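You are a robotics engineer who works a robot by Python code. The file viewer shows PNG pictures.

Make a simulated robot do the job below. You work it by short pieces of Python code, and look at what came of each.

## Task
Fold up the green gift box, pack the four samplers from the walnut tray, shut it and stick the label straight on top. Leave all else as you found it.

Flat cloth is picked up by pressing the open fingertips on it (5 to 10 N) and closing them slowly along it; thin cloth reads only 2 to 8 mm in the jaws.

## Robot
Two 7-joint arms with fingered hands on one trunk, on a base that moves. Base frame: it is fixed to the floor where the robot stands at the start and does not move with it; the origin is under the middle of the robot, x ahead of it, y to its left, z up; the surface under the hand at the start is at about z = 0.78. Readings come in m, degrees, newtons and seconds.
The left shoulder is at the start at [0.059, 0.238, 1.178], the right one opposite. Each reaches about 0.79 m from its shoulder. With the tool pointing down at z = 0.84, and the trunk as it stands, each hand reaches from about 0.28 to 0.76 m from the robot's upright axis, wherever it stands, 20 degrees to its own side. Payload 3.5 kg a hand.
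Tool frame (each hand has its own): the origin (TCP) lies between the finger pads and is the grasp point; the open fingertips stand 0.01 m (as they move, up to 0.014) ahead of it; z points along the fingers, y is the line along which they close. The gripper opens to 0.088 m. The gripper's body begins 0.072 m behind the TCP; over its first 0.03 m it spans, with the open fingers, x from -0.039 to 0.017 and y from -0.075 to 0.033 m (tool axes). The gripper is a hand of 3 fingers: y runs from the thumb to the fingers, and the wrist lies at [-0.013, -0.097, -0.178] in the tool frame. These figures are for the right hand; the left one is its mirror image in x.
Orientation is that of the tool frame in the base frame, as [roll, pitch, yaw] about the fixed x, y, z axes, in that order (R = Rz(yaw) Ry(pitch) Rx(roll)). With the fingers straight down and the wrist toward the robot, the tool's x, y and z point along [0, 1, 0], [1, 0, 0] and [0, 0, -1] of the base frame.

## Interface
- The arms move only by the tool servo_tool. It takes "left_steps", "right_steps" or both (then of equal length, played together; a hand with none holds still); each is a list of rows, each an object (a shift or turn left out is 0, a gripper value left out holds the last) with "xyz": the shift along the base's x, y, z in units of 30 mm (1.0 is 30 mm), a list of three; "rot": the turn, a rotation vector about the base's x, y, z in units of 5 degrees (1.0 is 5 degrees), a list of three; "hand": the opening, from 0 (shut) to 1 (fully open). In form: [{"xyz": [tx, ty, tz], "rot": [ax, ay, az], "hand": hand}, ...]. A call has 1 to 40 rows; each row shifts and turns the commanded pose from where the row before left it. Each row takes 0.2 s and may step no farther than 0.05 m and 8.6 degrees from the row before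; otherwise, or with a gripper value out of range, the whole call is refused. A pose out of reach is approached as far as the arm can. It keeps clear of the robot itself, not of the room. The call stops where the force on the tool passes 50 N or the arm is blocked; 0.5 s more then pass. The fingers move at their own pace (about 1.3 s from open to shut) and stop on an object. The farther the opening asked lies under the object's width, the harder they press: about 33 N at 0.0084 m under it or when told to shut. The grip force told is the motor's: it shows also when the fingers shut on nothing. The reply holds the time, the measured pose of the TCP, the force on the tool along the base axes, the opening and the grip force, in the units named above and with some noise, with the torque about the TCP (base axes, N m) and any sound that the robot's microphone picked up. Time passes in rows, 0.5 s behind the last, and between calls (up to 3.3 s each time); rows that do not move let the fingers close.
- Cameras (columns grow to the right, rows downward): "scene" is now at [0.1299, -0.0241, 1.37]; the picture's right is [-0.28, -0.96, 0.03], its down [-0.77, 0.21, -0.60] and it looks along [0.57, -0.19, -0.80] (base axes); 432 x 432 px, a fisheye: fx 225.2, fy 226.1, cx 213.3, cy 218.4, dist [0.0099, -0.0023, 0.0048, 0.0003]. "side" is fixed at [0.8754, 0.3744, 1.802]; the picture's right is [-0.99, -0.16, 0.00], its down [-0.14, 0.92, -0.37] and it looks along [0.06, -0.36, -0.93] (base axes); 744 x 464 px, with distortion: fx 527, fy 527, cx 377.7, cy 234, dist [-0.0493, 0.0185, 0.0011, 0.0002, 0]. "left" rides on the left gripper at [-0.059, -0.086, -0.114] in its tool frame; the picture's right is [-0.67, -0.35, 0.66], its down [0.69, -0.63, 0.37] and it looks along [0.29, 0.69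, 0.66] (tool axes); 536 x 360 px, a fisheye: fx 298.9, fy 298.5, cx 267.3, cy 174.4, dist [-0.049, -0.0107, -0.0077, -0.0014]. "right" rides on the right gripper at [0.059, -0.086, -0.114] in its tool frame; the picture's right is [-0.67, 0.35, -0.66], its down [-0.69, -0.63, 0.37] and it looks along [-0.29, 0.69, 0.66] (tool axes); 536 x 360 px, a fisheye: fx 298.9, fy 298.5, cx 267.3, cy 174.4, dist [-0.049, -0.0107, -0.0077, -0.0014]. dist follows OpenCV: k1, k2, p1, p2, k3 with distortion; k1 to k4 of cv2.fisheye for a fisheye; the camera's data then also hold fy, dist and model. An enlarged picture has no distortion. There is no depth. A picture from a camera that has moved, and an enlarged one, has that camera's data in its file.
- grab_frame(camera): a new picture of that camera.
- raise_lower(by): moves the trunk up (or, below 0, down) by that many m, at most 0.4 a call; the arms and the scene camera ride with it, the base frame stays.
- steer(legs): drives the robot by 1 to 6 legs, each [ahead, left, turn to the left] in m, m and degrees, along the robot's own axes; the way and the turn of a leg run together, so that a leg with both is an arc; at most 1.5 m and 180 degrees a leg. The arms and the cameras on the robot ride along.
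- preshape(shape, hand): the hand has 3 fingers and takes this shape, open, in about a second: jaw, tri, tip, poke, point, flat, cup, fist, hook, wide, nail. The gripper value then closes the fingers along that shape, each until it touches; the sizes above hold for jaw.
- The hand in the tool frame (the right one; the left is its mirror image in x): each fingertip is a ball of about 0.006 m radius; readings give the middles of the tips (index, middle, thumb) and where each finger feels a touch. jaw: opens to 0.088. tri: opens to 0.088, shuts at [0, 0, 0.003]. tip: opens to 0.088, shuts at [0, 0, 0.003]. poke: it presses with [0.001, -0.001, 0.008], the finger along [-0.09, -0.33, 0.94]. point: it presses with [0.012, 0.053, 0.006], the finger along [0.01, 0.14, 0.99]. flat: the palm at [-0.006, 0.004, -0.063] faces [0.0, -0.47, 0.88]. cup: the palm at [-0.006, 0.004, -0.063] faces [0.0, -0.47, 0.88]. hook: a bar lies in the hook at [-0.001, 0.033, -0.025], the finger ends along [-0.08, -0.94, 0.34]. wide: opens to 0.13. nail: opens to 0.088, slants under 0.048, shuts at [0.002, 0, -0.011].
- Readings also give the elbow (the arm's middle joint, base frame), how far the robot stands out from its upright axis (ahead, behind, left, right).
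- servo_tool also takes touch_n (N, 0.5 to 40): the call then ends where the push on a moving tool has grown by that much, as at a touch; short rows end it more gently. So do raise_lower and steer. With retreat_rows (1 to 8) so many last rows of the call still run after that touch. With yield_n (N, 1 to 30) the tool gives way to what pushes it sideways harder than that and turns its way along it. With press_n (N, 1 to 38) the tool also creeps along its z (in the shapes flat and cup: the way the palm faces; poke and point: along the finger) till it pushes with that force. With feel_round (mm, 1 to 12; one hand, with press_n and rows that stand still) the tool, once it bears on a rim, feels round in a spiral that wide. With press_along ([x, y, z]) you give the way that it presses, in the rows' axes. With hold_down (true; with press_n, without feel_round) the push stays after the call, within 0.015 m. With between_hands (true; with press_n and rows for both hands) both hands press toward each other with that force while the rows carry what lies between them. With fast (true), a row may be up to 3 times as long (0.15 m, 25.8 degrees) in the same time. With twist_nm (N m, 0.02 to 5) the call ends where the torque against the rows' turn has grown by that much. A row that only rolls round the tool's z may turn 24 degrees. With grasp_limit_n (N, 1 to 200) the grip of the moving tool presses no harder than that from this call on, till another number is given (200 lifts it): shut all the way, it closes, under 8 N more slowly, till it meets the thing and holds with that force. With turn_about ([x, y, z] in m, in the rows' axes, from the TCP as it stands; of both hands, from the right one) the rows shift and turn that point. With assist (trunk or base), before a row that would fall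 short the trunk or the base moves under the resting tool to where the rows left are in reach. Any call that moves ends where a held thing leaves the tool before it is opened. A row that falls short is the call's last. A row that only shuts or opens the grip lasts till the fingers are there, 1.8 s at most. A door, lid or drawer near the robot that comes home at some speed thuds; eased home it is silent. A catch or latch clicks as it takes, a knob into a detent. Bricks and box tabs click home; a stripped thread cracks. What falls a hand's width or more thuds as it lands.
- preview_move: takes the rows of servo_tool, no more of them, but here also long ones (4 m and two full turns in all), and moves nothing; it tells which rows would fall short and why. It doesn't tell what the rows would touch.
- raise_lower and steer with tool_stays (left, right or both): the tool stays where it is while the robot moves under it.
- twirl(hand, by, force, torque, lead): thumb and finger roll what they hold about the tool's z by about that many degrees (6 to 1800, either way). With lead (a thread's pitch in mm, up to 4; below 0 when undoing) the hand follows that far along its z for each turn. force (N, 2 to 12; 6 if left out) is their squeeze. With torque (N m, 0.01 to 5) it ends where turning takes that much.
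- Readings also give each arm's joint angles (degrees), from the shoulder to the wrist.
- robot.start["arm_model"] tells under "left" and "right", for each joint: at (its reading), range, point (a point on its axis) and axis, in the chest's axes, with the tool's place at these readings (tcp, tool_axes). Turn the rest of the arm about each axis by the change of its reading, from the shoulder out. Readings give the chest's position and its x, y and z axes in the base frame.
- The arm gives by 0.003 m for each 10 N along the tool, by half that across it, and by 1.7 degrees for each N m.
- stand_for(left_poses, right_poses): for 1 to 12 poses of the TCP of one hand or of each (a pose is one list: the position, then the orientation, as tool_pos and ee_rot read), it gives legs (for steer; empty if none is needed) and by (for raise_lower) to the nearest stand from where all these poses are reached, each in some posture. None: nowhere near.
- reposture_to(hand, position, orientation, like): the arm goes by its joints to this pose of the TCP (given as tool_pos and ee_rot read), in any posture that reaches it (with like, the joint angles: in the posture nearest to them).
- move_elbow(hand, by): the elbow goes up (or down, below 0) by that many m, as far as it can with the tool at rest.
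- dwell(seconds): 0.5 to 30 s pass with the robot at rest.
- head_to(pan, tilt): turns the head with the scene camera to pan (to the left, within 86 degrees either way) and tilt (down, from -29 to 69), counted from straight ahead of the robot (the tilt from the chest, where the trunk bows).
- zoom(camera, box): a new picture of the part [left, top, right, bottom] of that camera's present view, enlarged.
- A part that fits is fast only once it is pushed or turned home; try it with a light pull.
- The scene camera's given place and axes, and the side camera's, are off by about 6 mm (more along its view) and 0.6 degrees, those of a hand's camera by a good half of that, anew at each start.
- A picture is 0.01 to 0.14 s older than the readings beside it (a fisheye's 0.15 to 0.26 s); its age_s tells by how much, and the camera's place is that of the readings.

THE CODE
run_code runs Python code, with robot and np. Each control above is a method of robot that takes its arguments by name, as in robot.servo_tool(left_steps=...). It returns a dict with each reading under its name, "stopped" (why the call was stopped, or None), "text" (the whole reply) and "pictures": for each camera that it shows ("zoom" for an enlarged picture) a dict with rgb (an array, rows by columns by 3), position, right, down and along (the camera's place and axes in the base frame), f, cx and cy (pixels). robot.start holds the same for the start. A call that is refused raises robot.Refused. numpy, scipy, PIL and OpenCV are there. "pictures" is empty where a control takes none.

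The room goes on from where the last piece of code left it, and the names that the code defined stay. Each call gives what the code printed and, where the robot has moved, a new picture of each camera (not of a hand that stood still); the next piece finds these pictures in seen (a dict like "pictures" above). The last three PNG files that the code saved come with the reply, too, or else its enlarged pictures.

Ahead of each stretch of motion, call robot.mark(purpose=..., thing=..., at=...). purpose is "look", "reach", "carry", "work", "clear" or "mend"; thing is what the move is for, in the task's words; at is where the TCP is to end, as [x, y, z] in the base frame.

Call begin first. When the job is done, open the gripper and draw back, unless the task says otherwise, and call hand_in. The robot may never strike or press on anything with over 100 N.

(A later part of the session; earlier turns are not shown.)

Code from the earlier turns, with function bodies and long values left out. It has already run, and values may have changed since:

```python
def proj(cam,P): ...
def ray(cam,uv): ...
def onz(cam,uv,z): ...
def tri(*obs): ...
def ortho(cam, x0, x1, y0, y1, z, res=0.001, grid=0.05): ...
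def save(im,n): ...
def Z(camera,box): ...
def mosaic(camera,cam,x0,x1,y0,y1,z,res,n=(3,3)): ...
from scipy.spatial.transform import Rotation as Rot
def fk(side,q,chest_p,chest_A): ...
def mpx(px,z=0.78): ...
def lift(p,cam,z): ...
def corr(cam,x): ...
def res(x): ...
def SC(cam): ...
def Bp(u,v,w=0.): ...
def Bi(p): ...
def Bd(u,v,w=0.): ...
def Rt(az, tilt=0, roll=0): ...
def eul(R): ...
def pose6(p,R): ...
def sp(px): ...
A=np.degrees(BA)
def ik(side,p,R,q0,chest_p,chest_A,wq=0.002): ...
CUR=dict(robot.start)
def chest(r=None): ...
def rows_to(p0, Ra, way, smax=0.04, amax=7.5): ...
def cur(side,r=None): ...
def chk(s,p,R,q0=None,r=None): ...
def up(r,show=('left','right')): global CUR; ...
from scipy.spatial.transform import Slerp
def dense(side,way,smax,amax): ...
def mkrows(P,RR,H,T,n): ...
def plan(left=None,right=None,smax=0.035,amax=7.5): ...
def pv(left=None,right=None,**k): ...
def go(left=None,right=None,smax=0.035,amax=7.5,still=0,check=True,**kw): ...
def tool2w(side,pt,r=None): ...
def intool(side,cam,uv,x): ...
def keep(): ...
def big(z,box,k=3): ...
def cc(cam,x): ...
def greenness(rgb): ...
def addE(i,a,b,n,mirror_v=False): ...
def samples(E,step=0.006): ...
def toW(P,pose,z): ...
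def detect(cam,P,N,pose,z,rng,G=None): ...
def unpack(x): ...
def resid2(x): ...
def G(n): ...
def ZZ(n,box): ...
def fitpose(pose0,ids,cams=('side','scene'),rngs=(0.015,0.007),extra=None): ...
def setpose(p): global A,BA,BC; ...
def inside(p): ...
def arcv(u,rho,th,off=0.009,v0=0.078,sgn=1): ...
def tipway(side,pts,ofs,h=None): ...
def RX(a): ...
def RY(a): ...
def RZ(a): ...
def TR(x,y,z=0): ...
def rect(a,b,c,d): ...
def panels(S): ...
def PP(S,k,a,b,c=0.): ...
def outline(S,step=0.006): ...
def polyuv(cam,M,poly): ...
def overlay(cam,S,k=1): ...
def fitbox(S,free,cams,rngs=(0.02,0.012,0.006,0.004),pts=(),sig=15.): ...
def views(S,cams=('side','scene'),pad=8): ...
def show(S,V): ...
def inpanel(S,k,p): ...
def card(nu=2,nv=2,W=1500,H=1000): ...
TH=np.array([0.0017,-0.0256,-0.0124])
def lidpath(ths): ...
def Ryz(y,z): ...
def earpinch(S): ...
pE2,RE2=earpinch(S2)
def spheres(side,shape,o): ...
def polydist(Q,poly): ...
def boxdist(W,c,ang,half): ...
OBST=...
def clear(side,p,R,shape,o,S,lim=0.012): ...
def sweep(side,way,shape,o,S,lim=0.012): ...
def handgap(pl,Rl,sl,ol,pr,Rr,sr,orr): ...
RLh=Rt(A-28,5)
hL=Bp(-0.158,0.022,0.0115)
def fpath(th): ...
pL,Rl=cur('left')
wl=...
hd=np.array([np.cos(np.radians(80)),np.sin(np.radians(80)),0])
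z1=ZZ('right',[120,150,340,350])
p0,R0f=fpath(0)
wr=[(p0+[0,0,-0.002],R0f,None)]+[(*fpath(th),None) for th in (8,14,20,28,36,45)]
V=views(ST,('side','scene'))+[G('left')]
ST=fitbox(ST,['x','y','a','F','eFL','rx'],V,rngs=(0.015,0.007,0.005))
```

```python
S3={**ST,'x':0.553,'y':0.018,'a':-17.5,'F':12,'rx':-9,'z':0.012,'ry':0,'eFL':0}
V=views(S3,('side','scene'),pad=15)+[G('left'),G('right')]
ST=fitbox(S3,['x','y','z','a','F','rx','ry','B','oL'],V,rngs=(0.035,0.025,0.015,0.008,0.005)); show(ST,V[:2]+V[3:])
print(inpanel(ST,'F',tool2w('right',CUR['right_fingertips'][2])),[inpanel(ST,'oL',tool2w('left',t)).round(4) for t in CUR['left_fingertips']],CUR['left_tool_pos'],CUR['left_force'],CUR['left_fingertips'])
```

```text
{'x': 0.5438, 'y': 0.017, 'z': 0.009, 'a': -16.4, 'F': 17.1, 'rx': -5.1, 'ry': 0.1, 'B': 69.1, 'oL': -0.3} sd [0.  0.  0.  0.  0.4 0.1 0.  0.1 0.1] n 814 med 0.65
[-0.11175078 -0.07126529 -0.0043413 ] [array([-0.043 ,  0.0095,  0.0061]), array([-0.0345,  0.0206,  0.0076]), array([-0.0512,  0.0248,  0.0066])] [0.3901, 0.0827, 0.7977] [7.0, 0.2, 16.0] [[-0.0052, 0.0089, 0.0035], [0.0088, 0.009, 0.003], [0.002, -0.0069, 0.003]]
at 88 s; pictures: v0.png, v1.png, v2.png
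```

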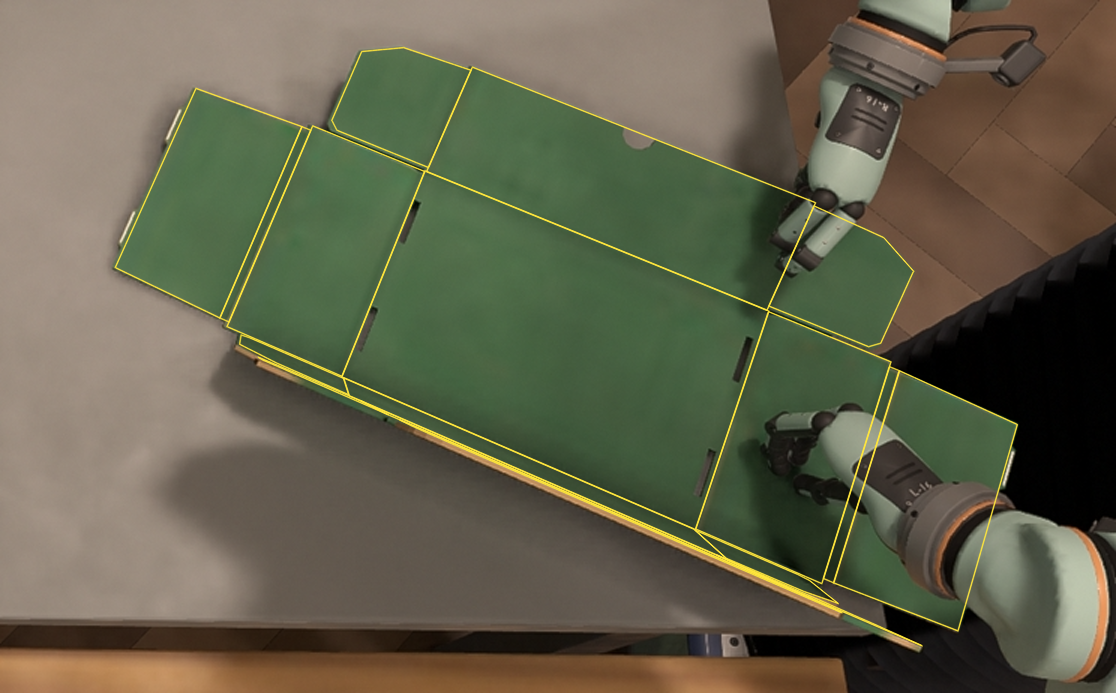

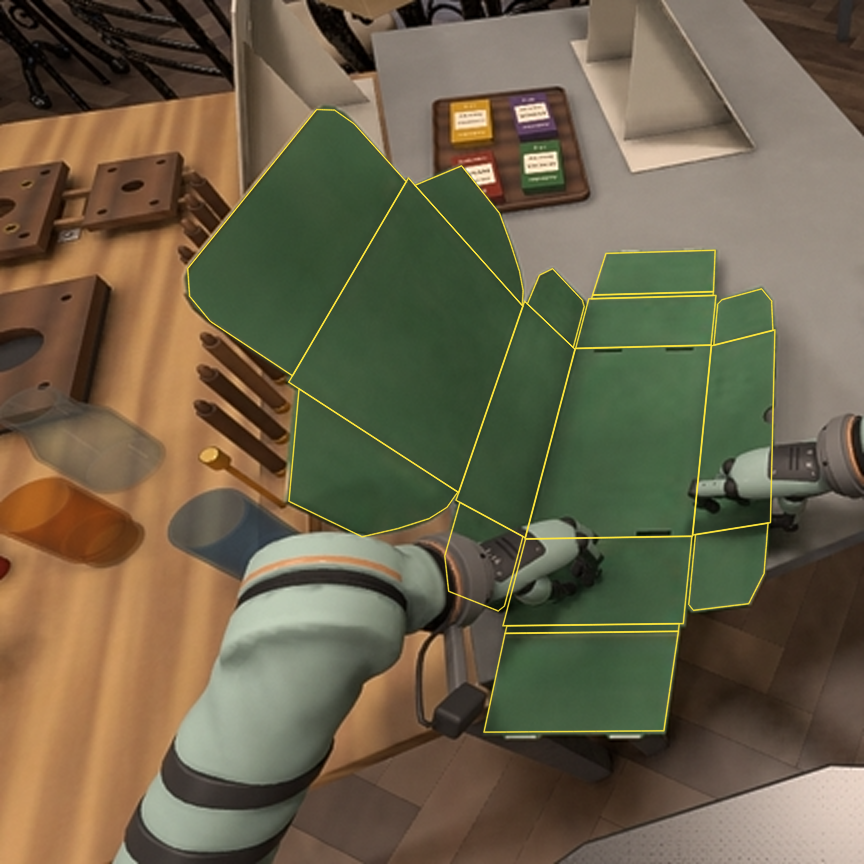

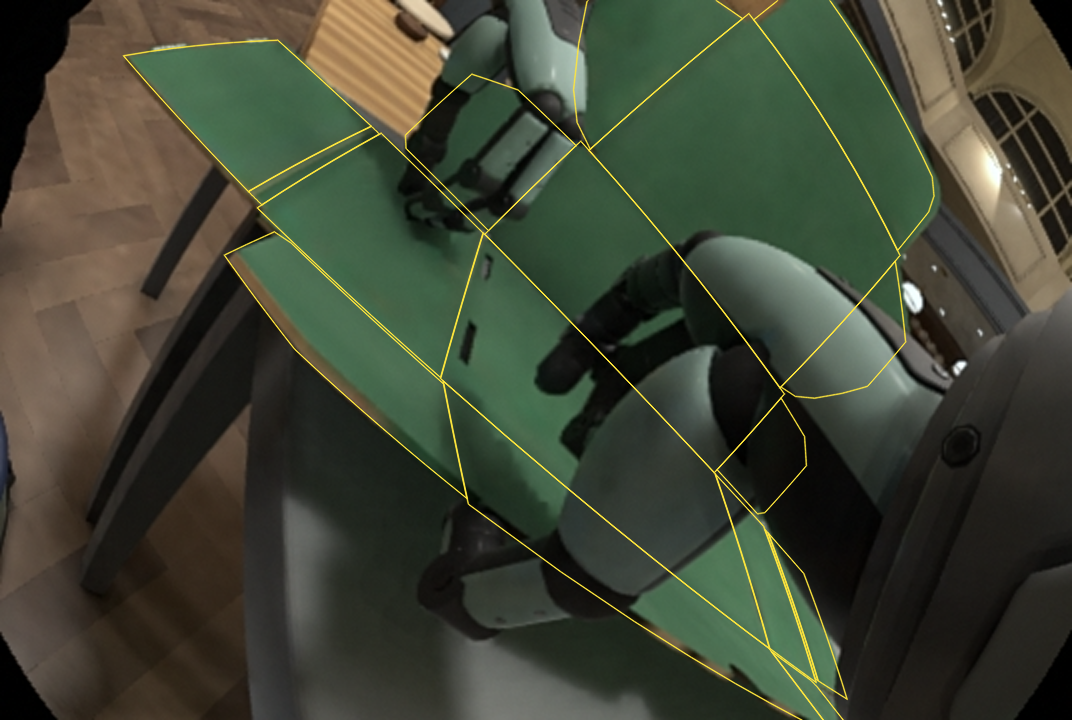

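```python
setpose([ST['x'],ST['y'],np.radians(ST['a'])])
print(Bi(tool2w('right',TH)), Bi(arcv(-0.108,0.065,38,0.008,sgn=-1)))
pL,Rl=cur('left'); pR,Rr=cur('right')
R1=Rt(A+90,17); t1=arcv(-0.108,0.065,38,0.008,sgn=-1)-R1@TH
r=go(left=[(pL+[0,0,-0.009],Rl,None,5)],right=[(t1,R1,None,5)],still=2)
ST.update(F=38,rx=0,z=0,ry=0,oL=0); V=views(ST,('side','scene'))+[G('left'),G('right')]
ST=fitbox(ST,['x','y','z','a','F','rx','B'],V,rngs=(0.02,0.012,0.007,0.005)); show(ST,[V[1],V[3]])
print(inpanel(ST,'F',tool2w('right',CUR['right_fingertips'][2])))
```

```text
[-0.11136912 -0.14583909  0.04063474] [-0.108      -0.13414599  0.03471391]
t 89.9 stopped: None
   left_mean force : [-2.41, 4.82, 17.49]
   left_touch : [None, [0.0057, 0.0033, 0.0084], [-0.0021, -0.0049, 0.0069]]
   right_mean force : [0.16, -3.18, -2.81]
   right_touch : [None, None, [0.0043, -0.0241, -0.0151]]
   left joints allow a turn about the tool's z of : [270.0, -70.0]
   right joints allow a turn about the tool's z of : [70.0, -240.0]
   left [0.3882, 0.0811, 0.7916] box [-0.1674  0.0176  0.0116] rot [175.0, 0.1, 36.6] F [-2.3, 5.2, 18.2] open 0.0074 grip 2.4 q [18.6, 27.0, -24.8, 129.2, 64.6, -93.7, 22.7]
   right [0.4126, -0.0546, 0.8112] box [-0.1057 -0.1057  0.0312] rot [162.9, 0.0, 164.3] F [-0.1, -3.5, -2.0] open 0.0406 grip 0.1 q [22.6, 23.6, -17.7, 118.3, 86.4, -87.8, -8.1]
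{'x': 0.5472, 'y': 0.0249, 'z': 0.0023, 'a': -14.4, 'F': 29.5, 'rx': -1.4, 'B': 68.4} sd [0.  0.  0.  0.  0.3 0.1 0.1] n 747 med 0.98
[-0.11634705 -0.06753914 -0.00588698]
at 90 s; pictures: scene, right, left, side, v0.png, v1.png
```

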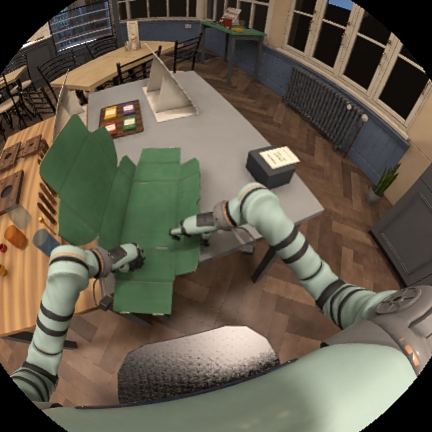

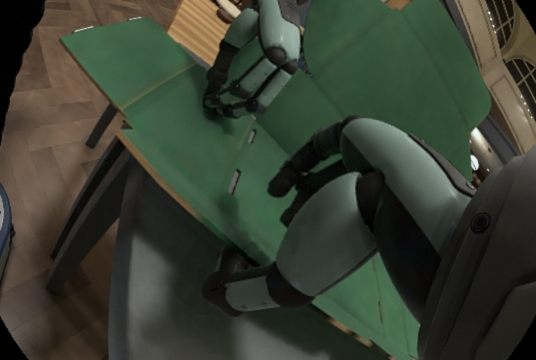

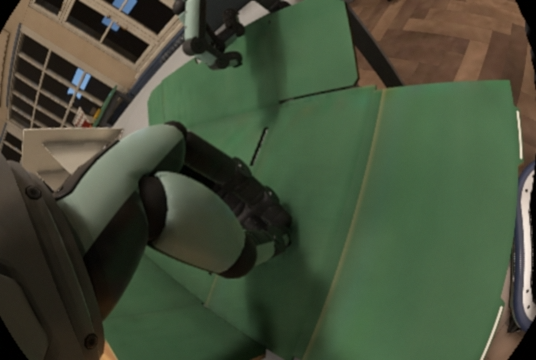

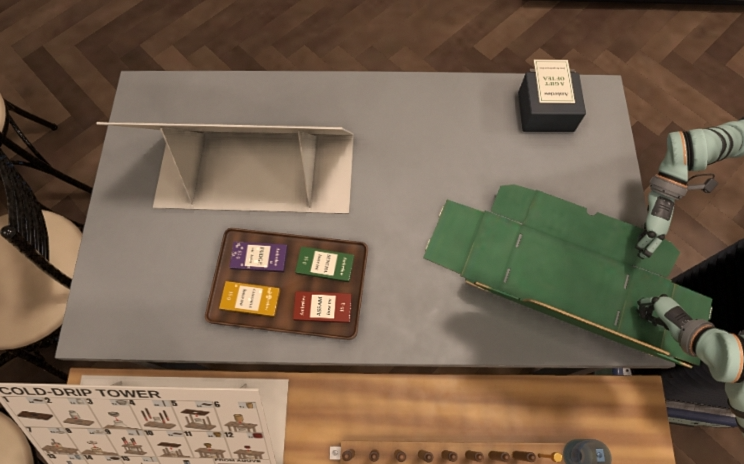

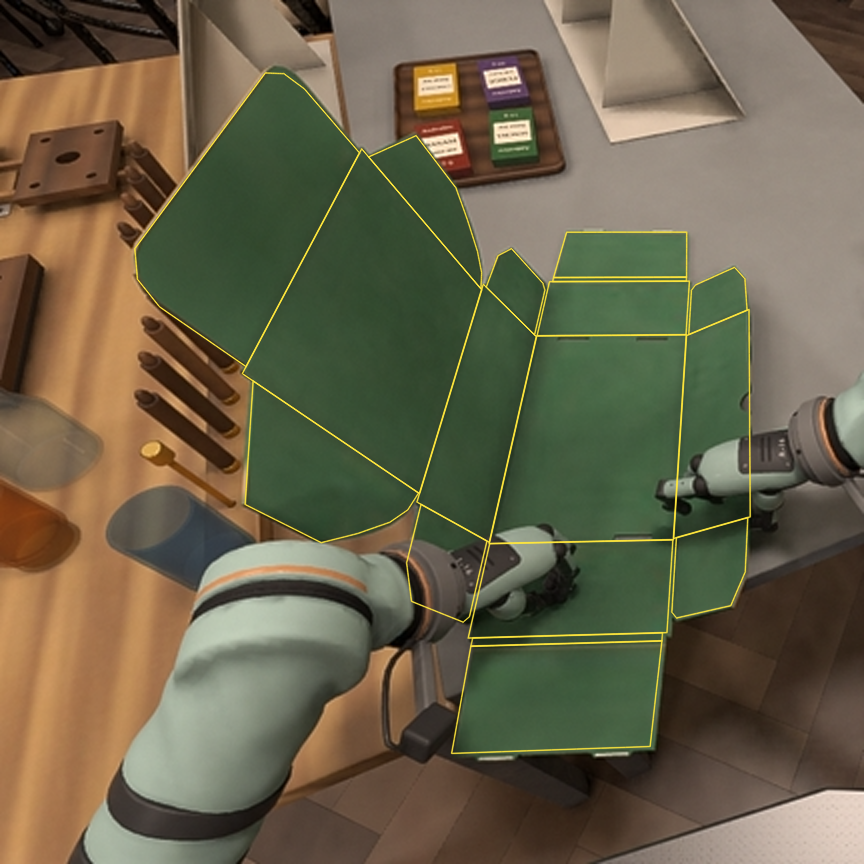

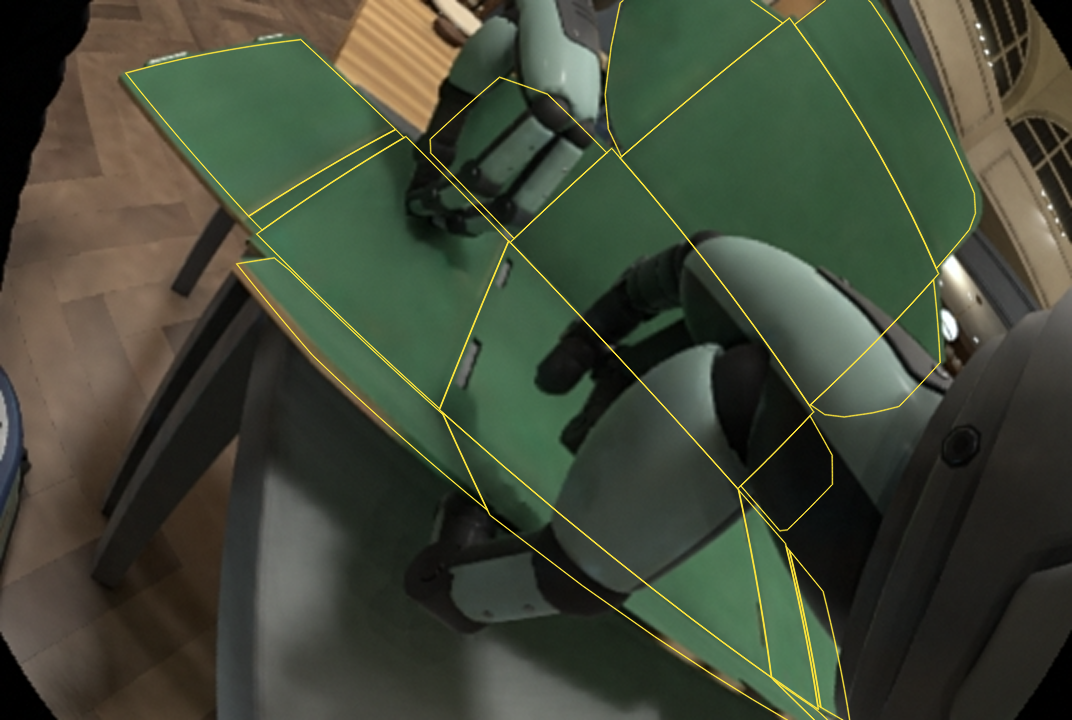

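```python
setpose([ST['x'],ST['y'],np.radians(ST['a'])])
r=up(robot.servo_tool(left_steps=[{}]*3,press_n=27,press_along=[0,0,-1],hold_down=True),['left'])
def fp(th,u,rho=0.067):
    R=Rt(A+90,np.interp(th,[30,70,140],[17,8,0])); return arcv(u,rho,th,0.007,sgn=-1)-R@TH,R,None
r=go(right=[fp(38,-0.114,0.0675),fp(47,-0.113,0.068),fp(56,-0.112,0.068),fp(65,-0.111,0.068)],smax=0.008,still=2)
ST.update(F=62,rx=0,z=0); V=views(ST,('side','scene'))+[G('left'),G('right')]
ST=fitbox(ST,['x','y','z','a','F','rx','B'],V,rngs=(0.025,0.012,0.007,0.005)); show(ST,[V[1],V[3]])
print(inpanel(ST,'F',tool2w('right',CUR['right_fingertips'][2])))
```

```text
t 90.6 stopped: None
   left_mean force : [-2.35, 4.12, 24.43]
   left_still pressing with : 27
   left_touch : [[-0.007, 0.0057, 0.008], [0.0071, 0.0059, 0.0078], [-0.0018, -0.0057, 0.0079]]
   right_mean force : [-0.12, -2.93, -2.92]
   right_touch : [None, None, [0.0038, -0.0233, -0.0157]]
   left joints allow a turn about the tool's z of : [270.0, -70.0]
   left [0.3884, 0.081, 0.7918] box [-0.1678  0.0149  0.0118] rot [174.8, 0.2, 36.5] F [-3.0, 4.5, 27.7] open 0.0073 grip 0.8 q [18.6, 27.0, -24.7, 128.9, 64.5, -93.3, 22.4]
t 92.3 stopped: None
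   left_mean force : [-2.1, 3.82, 26.79]
   left_still pressing with : 27
   left_touch : [[-0.0071, 0.0066, 0.008], [0.0058, 0.0045, 0.0083], [-0.0028, -0.0051, 0.0078]]
   right_mean force : [-1.78, -2.75, -2.01]
   right_touch : [None, None, [0.0051, -0.0241, -0.0131]]
   right joints allow a turn about the tool's z of : [80.0, -250.0]
   right [0.4205, -0.0317, 0.8331] box [-0.1087 -0.0863  0.0531] rot [170.9, 0.3, 165.5] F [-1.1, -3.3, -1.6] open 0.0409 grip 0.0 q [33.4, 24.0, -24.1, 117.3, 85.7, -96.5, 6.2]
{'x': 0.5476, 'y': 0.025, 'z': 0.0015, 'a': -14.2, 'F': 60.4, 'rx': -0.9, 'B': 67.5} sd [0.  0.  0.  0.  0.2 0.1 0.1] n 742 med 0.96
[-0.11481307 -0.06762847 -0.0044727 ]
at 92 s; pictures: scene, right, side, v0.png, v1.png
```

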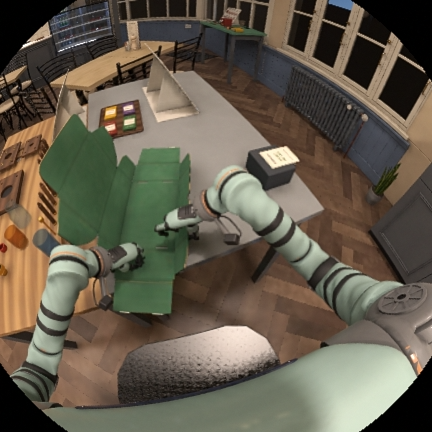

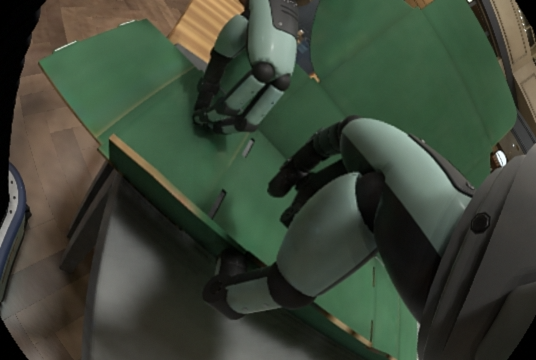

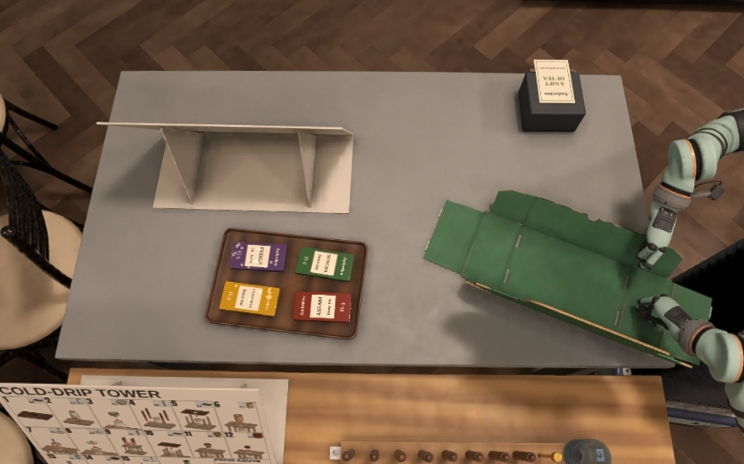

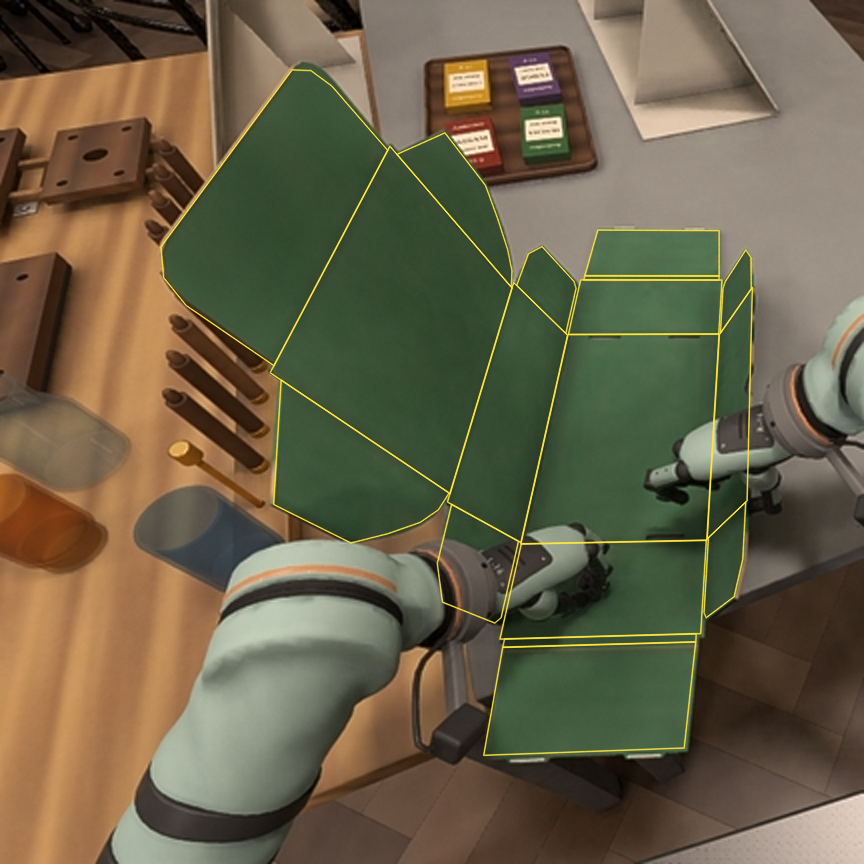

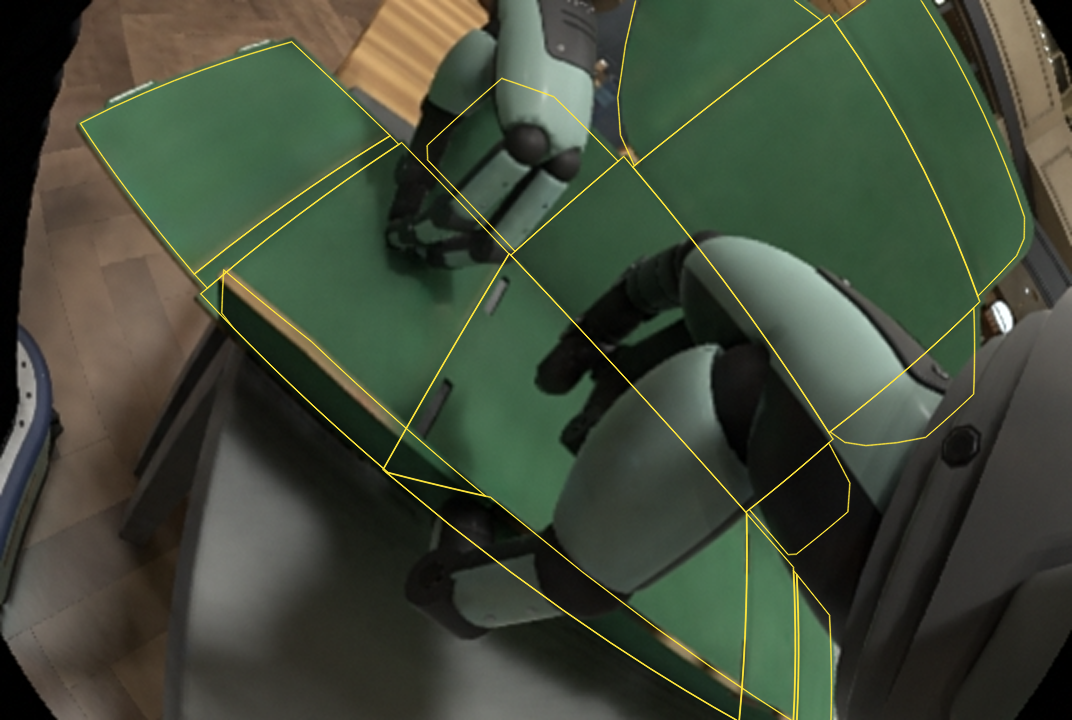

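```python
ST.update(rx=0,z=0); setpose([ST['x'],ST['y'],np.radians(ST['a'])]); pL,Rl=cur('left')
seq=[(75,-0.108),(85,-0.104),(95,-0.10),(105,-0.096),(115,-0.092),(125,-0.09),(135,-0.088),(143,-0.088)]
for th,u in seq[-4:]:
    p,R,_=fp(th,u,0.068); S={**ST,'F':th}
    print(th,{k:round(v*1000) for k,v in clear('right',p,R,'nail',0.04,S,0.008).items()},{k:round(v*1000) for k,v in clear('left',pL,Rl,'jaw',0.008,S,0.012).items() if k[1] not in('oL','table')},handgap(pL,Rl,'jaw',0.01,p,R,'nail',0.04))
r=go(right=[fp(th,u,0.068) for th,u in seq[:-1]],smax=0.012,still=2)
ST.update(F=131); V=views(ST,('side','scene'))+[G('left'),G('right')]
ST=fitbox(ST,['x','y','a','F','B'],V,rngs=(0.015,0.007,0.005)); show(ST,[V[1],V[2],V[3]])
print(inpanel(ST,'F',tool2w('right',CUR['right_fingertips'][2])))
```

```text
115 {('thumbtip', 'F'): -1} {} ('middle', 'indextip', np.float64(0.037))
125 {('thumbtip', 'F'): -1} {} ('middle', 'indextip', np.float64(0.037))
135 {('thumbtip', 'F'): -1} {('index', 'eFL'): 11} ('middle', 'indextip', np.float64(0.038))
143 {('thumbtip', 'F'): -1} {('index', 'eFL'): 3} ('middle', 'index', np.float64(0.037))
t 94.8 stopped: None
   left_mean force : [0.24, 2.36, 25.57]
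   left_still pressing with : 27
   left_touch : [[-0.0069, 0.0063, 0.0092], [0.0073, 0.0049, 0.0091], [-0.002, -0.0063, 0.0078]]
   right_mean force : [-1.59, -2.22, 2.85]
   right_touch : [None, None, [0.0005, -0.0231, -0.0051]]
   right joints allow a turn about the tool's z of : [80.0, -240.0]
   right [0.4614, 0.0381, 0.8239] box [-0.0868 -0.0084  0.0439] rot [179.6, -0.3, 165.7] F [-1.4, -1.8, 2.8] open 0.0409 grip 0.0 q [48.1, 14.6, -32.4, 99.3, 80.3, -99.5, 12.0]
{'x': 0.5492, 'y': 0.0251, 'a': -13.9, 'F': 122.0, 'B': 66.2} sd [0.  0.  0.  4.9 0.1] n 710 med 0.75
[-0.09264661 -0.06914064  0.00586019]
at 95 s; pictures: scene, right, side, v0.png, v1.png, v2.png
```

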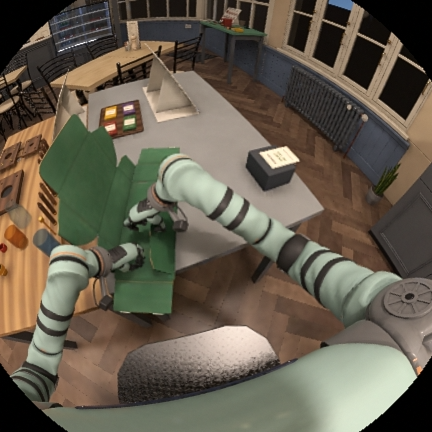

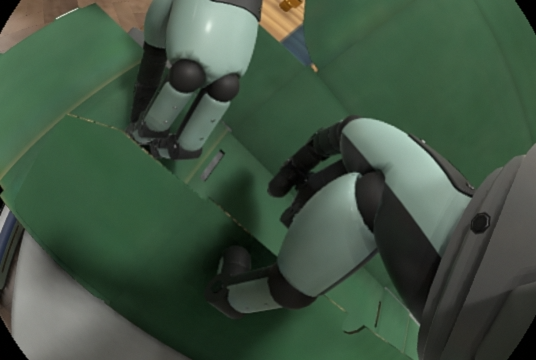

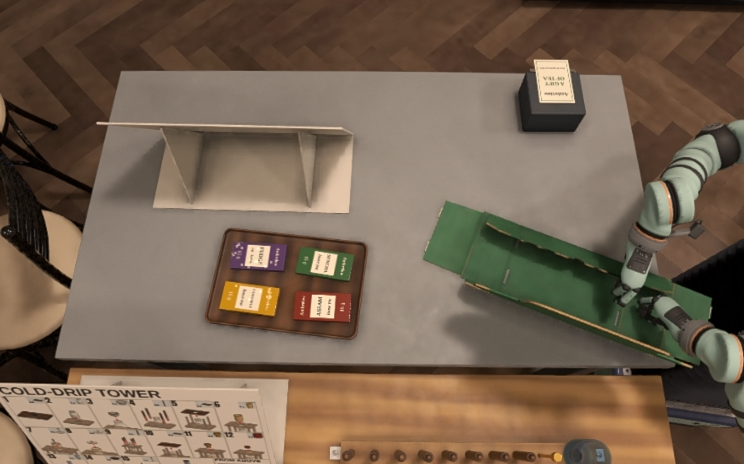

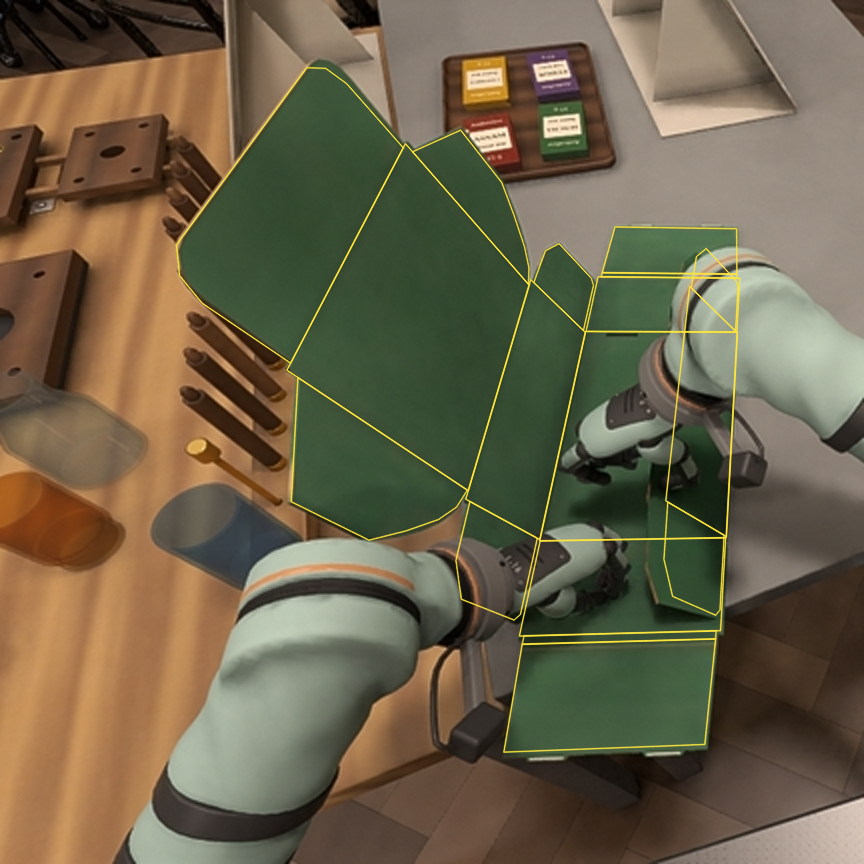

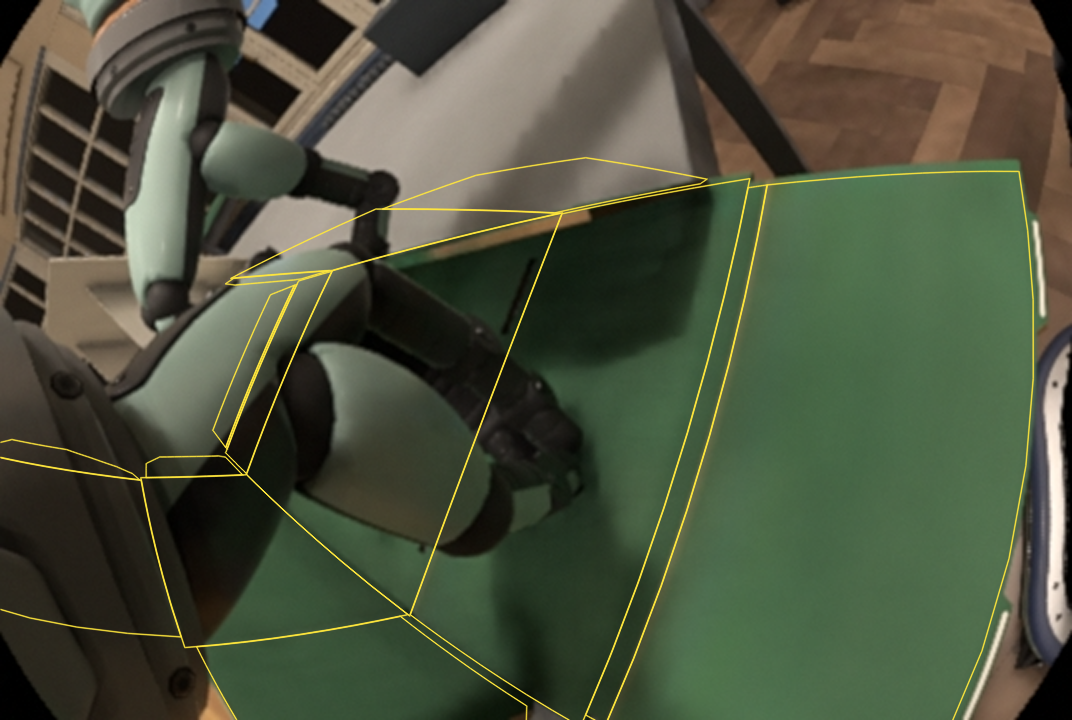

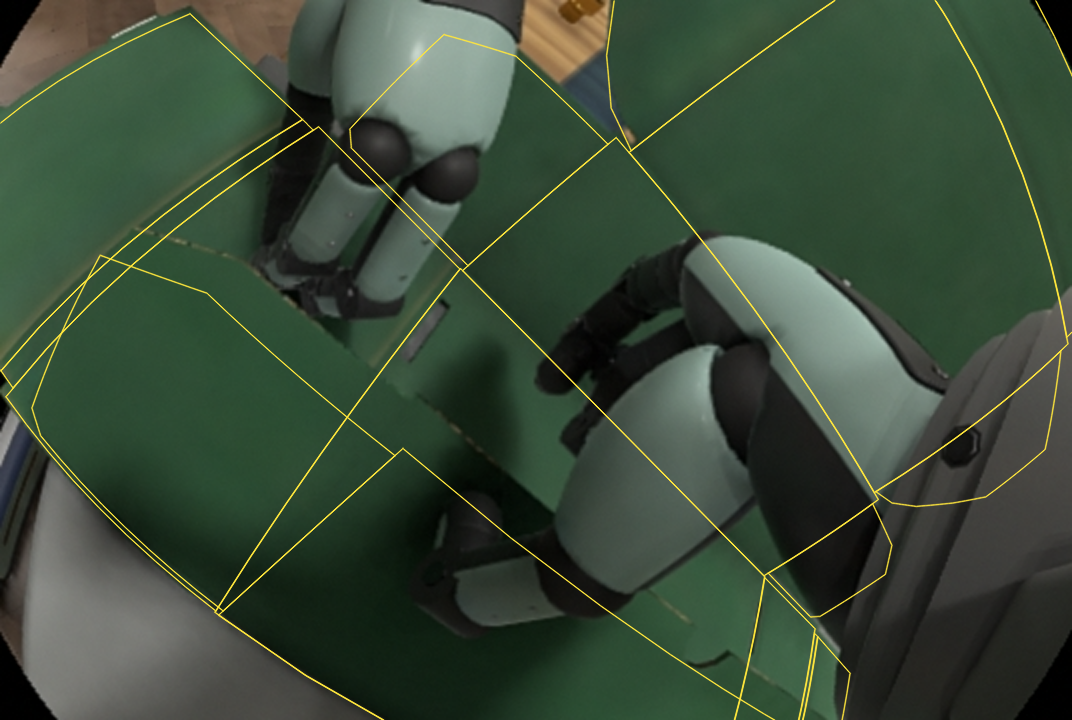

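```python
r=go(right=[fp(141,-0.088,0.067),fp(147,-0.088,0.066),fp(152,-0.088,0.065)],smax=0.006,touch_n=6)
w=Bi(tool2w('right',CUR['right_fingertips'][2])); print(w, np.degrees(np.arctan2(w[2]-0.001,-(w[1]+0.078)))+np.degrees(0.007/0.066))
z1=G('right'); save(z1['rgb'],'a.png')
r=go(right=[fp(th,-0.088,0.067) for th in (135,120,105,92,80,68)],smax=0.016,still=2)
ST.update(F=78); V=views(ST,('side','scene'))+[G('left'),G('right')]
ST=fitbox(ST,['x','y','a','F','B'],V,rngs=(0.02,0.012,0.007,0.005)); show(ST,[V[1],V[3]])
print(inpanel(ST,'F',tool2w('right',CUR['right_fingertips'][2])))
```

```text
t 95.7 stopped: stopped in row 2 (right hand): the force on the tool changed by as much as was asked; the commanded pose now lies on the row's line, as far along as the tool got
   left_still pressing with : 27
   left_touch : [[-0.0075, 0.0056, 0.0088], [0.0074, 0.0047, 0.0087], [-0.0027, -0.0055, 0.0078]]
   right_touch : [None, None, [0.0011, -0.0227, -0.0043]]
   right joints allow a turn about the tool's z of : [80.0, -240.0]
   stopped in row 2 (right hand) : the force on the tool changed by as much as was asked; the commanded pose now lies on the row's line, as far along as the tool got
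   right [0.4602, 0.0398, 0.8221] box [-0.0883 -0.0071  0.0421] rot [179.6, -0.1, 165.7] F [-1.3, -2.0, 2.4] open 0.0404 grip 0.0 q [48.3, 14.7, -32.7, 99.3, 80.1, -99.4, 12.1]
[-0.09257126 -0.03497287  0.05451293] 134.87788808091403
t 98.1 stopped: None
   left_mean force : [0.92, 2.96, 28.21]
   left_still pressing with : 27
   left_touch : [[-0.0073, 0.0058, 0.0092], [0.0069, 0.0063, 0.0089], [-0.0019, -0.0049, 0.0081]]
   right_mean force : [0.18, 0.03, -0.23]
   right joints allow a turn about the tool's z of : [90.0, -240.0]
   right [0.4452, -0.0363, 0.8325] box [-0.0842 -0.0846  0.0525] rot [171.8, 0.0, 165.8] F [0.2, -0.4, -0.5] open 0.0404 grip 0.0 q [36.9, 24.6, -23.6, 111.9, 87.9, -95.8, 3.8]
{'x': 0.5487, 'y': 0.0252, 'a': -13.9, 'F': 71.9, 'B': 66.2} sd [0.  0.  0.  0.2 0.1] n 748 med 0.86
[-0.0874569  -0.0678344  -0.01290231]
at 98 s; pictures: scene, right, side, a.png, v0.png, v1.png
```

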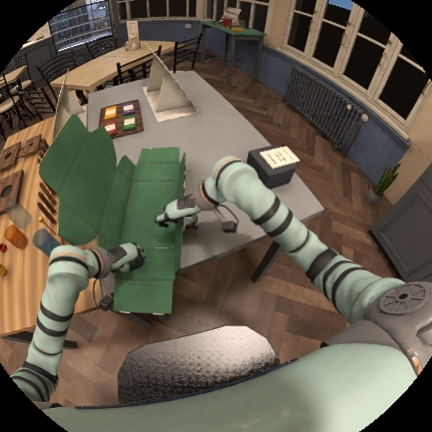

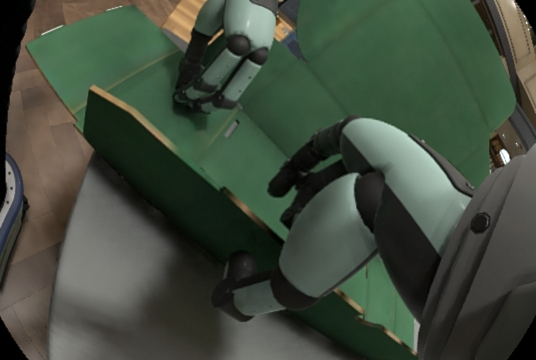

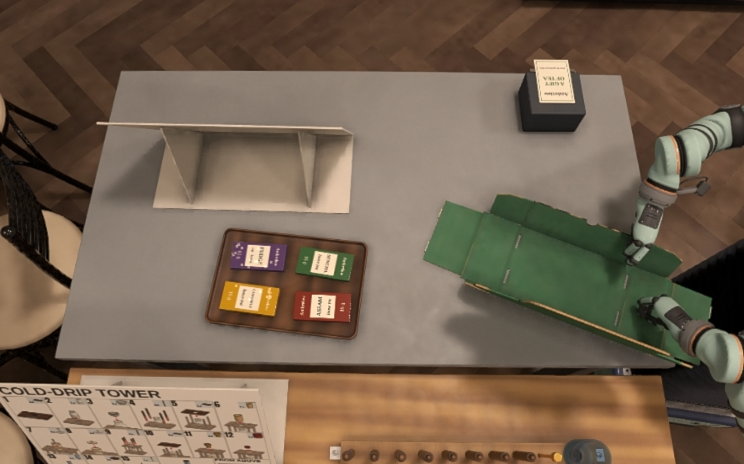

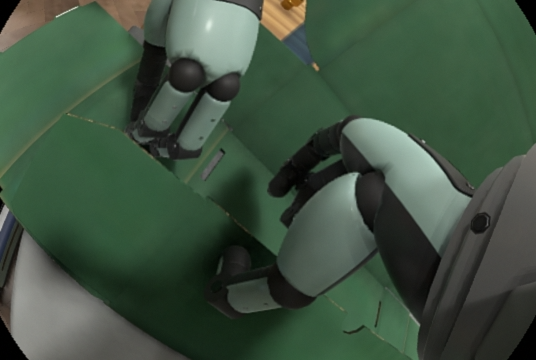

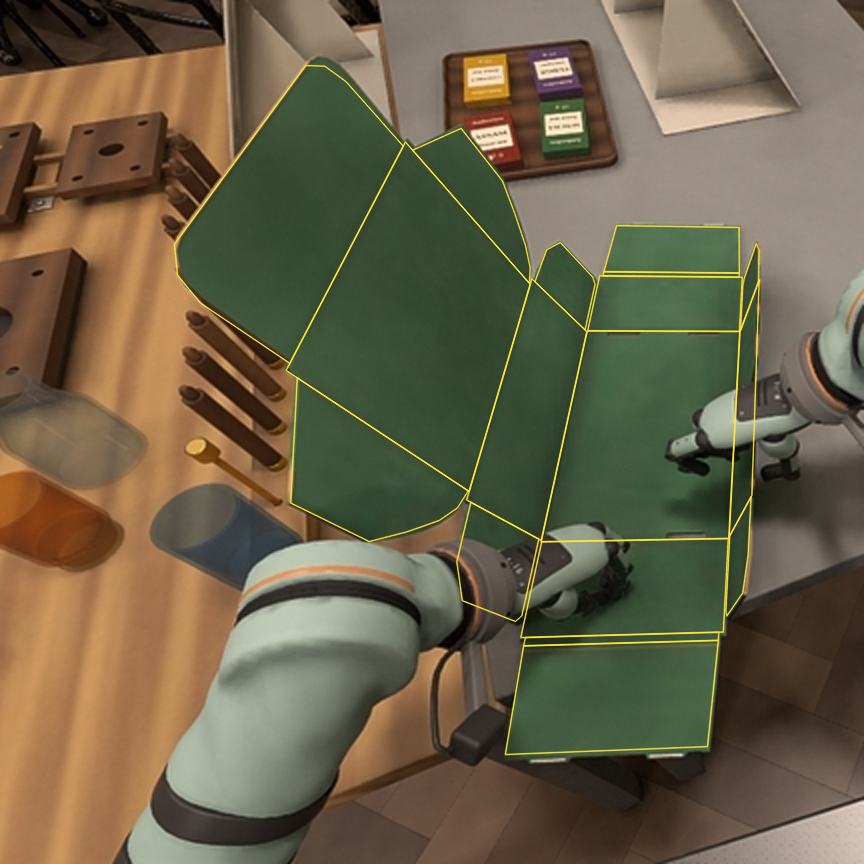

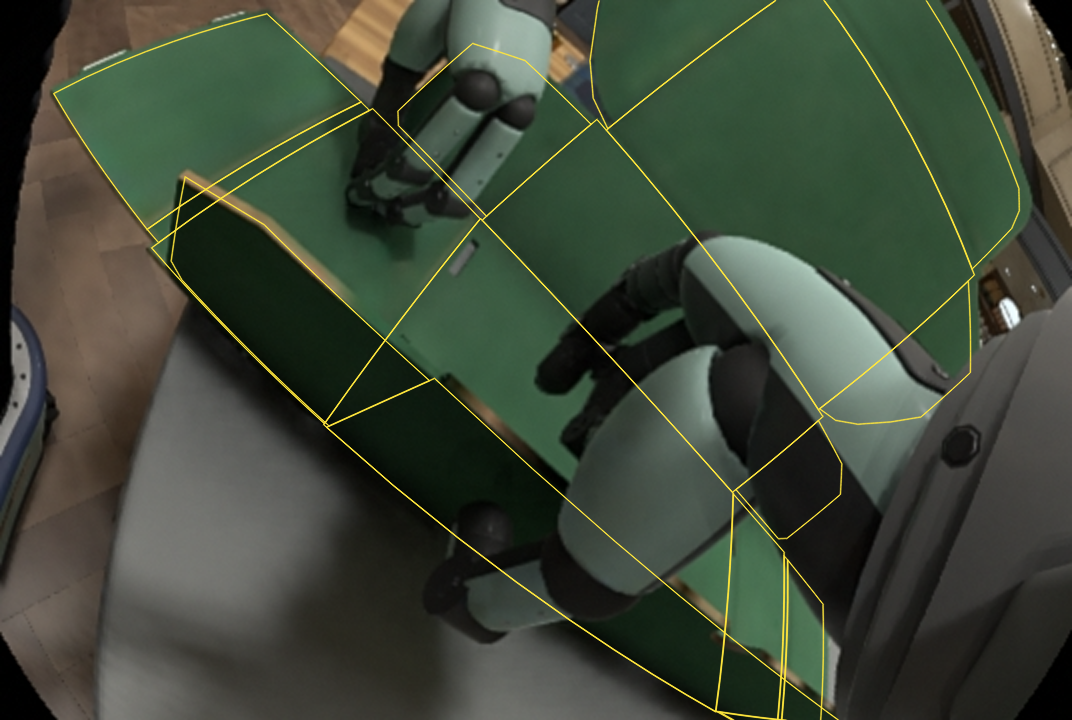

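```python
setpose([ST['x'],ST['y'],np.radians(ST['a'])])
def fpinch(S,u=0.05,h=0.042):
    T=panels(S)['F'][0]; return PP(S,'F',u,-h),Ryz(T[:3,2],T[:3,1])
def boxclear(S):
    P=outline(S,0.01)[0]; return {k:round(float(boxdist(P,c,a,np.array(hf)).min()),3) for k,(c,a,hf) in OBST.items() if k in('disp','glass','posts')},round(P[:,0].min(),3)
SP2={**ST,'x':0.49,'y':-0.012,'a':-93,'F':90}
def turn(t): return {**ST,'x':np.interp(t,[0,0.3,1],[ST['x'],0.535,SP2['x']]),'y':np.interp(t,[0,0.8,1],[ST['y'],0.003,SP2['y']]),'a':ST['a']+(SP2['a']-ST['a'])*t,'F':np.interp(t,[0,0.3],[74,90])}
pW=np.array([0.335,0.215,0.865]); RW=Rt(-45,5); chk('left',pW,RW)
for t in np.linspace(0,1,6):
    S=turn(t); p,R=fpinch(S); q=chk('right',p,R); print(boxclear(S),{k:round(v*1000) for k,v in clear('left',pW,RW,'jaw',0.088,S,0.025).items()},handgap(pW,RW,'jaw',0.088,p,R,'jaw',0.003))
print(fpinch(ST))
```

```text
left [0.335 0.215 0.865] [  4.  56.   0. 143.  88. -83.  25.] err 0.009 2.5 elbow [0.08 0.49 0.94] wrist [0.28 0.31 1.03]
right [ 0.576 -0.074  0.821] [ 49.  20. -12.  75.  97. -90. -27.] err 0.0 0.0 elbow [ 0.29 -0.3   0.9 ] wrist [ 0.55 -0.21  0.97]
({'disp': 0.201, 'glass': 0.158, 'posts': 0.212}, np.float64(0.258)) {('middle', 'dL'): 22} ('index', 'index', np.float64(0.289))
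right [ 0.542 -0.076  0.823] [ 44.  24. -19.  94.  80. -91.   3.] err 0.0 0.0 elbow [ 0.27 -0.32  0.89] wrist [ 0.5  -0.18  0.99]
({'disp': 0.155, 'glass': 0.127, 'posts': 0.189}, np.float64(0.261)) {} ('index', 'index', np.float64(0.271))
right [ 0.508 -0.076  0.823] [  40.   22.  -22.  106.   68. -101.   30.] err 0.0 0.0 elbow [ 0.25 -0.32  0.87] wrist [ 0.45 -0.15  1.  ]
({'disp': 0.075, 'glass': 0.103, 'posts': 0.156}, np.float64(0.283)) {} ('index', 'cam', np.float64(0.249))
right [ 0.471 -0.073  0.823] [  32.   14.  -21.  117.   55. -113.   48.] err 0.0 0.0 elbow [ 0.21 -0.28  0.84] wrist [ 0.39 -0.13  1.  ]
({'disp': 0.044, 'glass': 0.046, 'posts': 0.142}, np.float64(0.32)) {} ('index', 'cam', np.float64(0.213))
right [ 0.438 -0.063  0.823] [  24.   -0.  -22.  123.   37. -124.   58.] err 0.0 0.0 elbow [ 0.16 -0.22  0.82] wrist [ 0.35 -0.1   1.  ]
({'disp': 0.044, 'glass': 0.028, 'posts': 0.089}, np.float64(0.372)) {('indextip', 'eFL'): 25, ('middletip', 'eFL'): 24} ('index', 'cam', np.float64(0.177))
right [ 0.409 -0.058  0.823] [  18.   -9.  -27.  126.   20. -128.   67.] err 0.0 0.0 elbow [ 0.12 -0.17  0.82] wrist [ 0.31 -0.07  1.  ]
({'disp': 0.025, 'glass': 0.049, 'posts': 0.084}, np.float64(0.402)) {} ('index', 'cam', np.float64(0.149))
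(array([ 0.57538091, -0.07517707,  0.8207195 ]), array([[-0.97081524,  0.22794852,  0.07454693],
       [ 0.23982863,  0.9227251 ,  0.30176252],
       [ 0.        ,  0.31083414, -0.95046417]]))
at 98 s; pictures: none, as the robot has not moved
```

```python
pF,RF=fpinch(ST)
robot.mark(purpose='reach',thing='green gift box (front wall)',at=pF.tolist())
r=up(robot.raise_lower(by=0.06))
r=up(robot.preshape(shape='jaw',hand='right'),['right'])
V=views(ST,('side','scene'))+[G('right')]
ST=fitbox(ST,['x','y','a','F','B','lid'],V,rngs=(0.025,0.012,0.007,0.005))
pW=np.array([0.345,0.22,0.87]); RW=Rt(-50,5); chk('left',pW,RW)
```

```text
t 99.4 stopped: None
   left [0.3878, 0.0811, 0.839] box [-0.1696  0.0157  0.059 ] rot [175.1, 0.5, 36.8] F [0.1, 0.3, -0.3] open 0.0064 grip 0.1 q [28.9, 44.5, -43.5, 123.8, 60.5, -70.8, 31.1]
   right [0.4468, -0.0345, 0.8902] box [-0.0846 -0.0824  0.1102] rot [171.7, -0.1, 165.8] F [-0.9, 0.1, 0.4] open 0.0404 grip 0.1 q [48.8, 42.5, -47.6, 106.8, 90.6, -65.1, 0.1]
t 100.3 stopped: None
   right [0.4462, -0.0347, 0.8913] box [-0.0851 -0.0827  0.1113] rot [171.8, 0.0, 165.8] F [0.2, 1.0, 0.9] open 0.0784 grip 0.0 q [48.8, 42.6, -47.5, 106.9, 90.6, -65.2, 0.1]
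{'x': 0.5485, 'y': 0.0247, 'a': -13.9, 'F': 72.0, 'B': 65.3, 'lid': 8.6} sd [0.  0.  0.  0.2 0.1 0.1] n 621 med 0.64
left [0.345 0.22  0.87 ] [  8.  72. -25. 134.  73. -52.  16.] err 0.0 0.0 elbow [0.09 0.52 1.07] wrist [0.28 0.31 1.04]
at 101 s; pictures: scene, right, left, side, 382_zoom.png, 384_zoom.png
```

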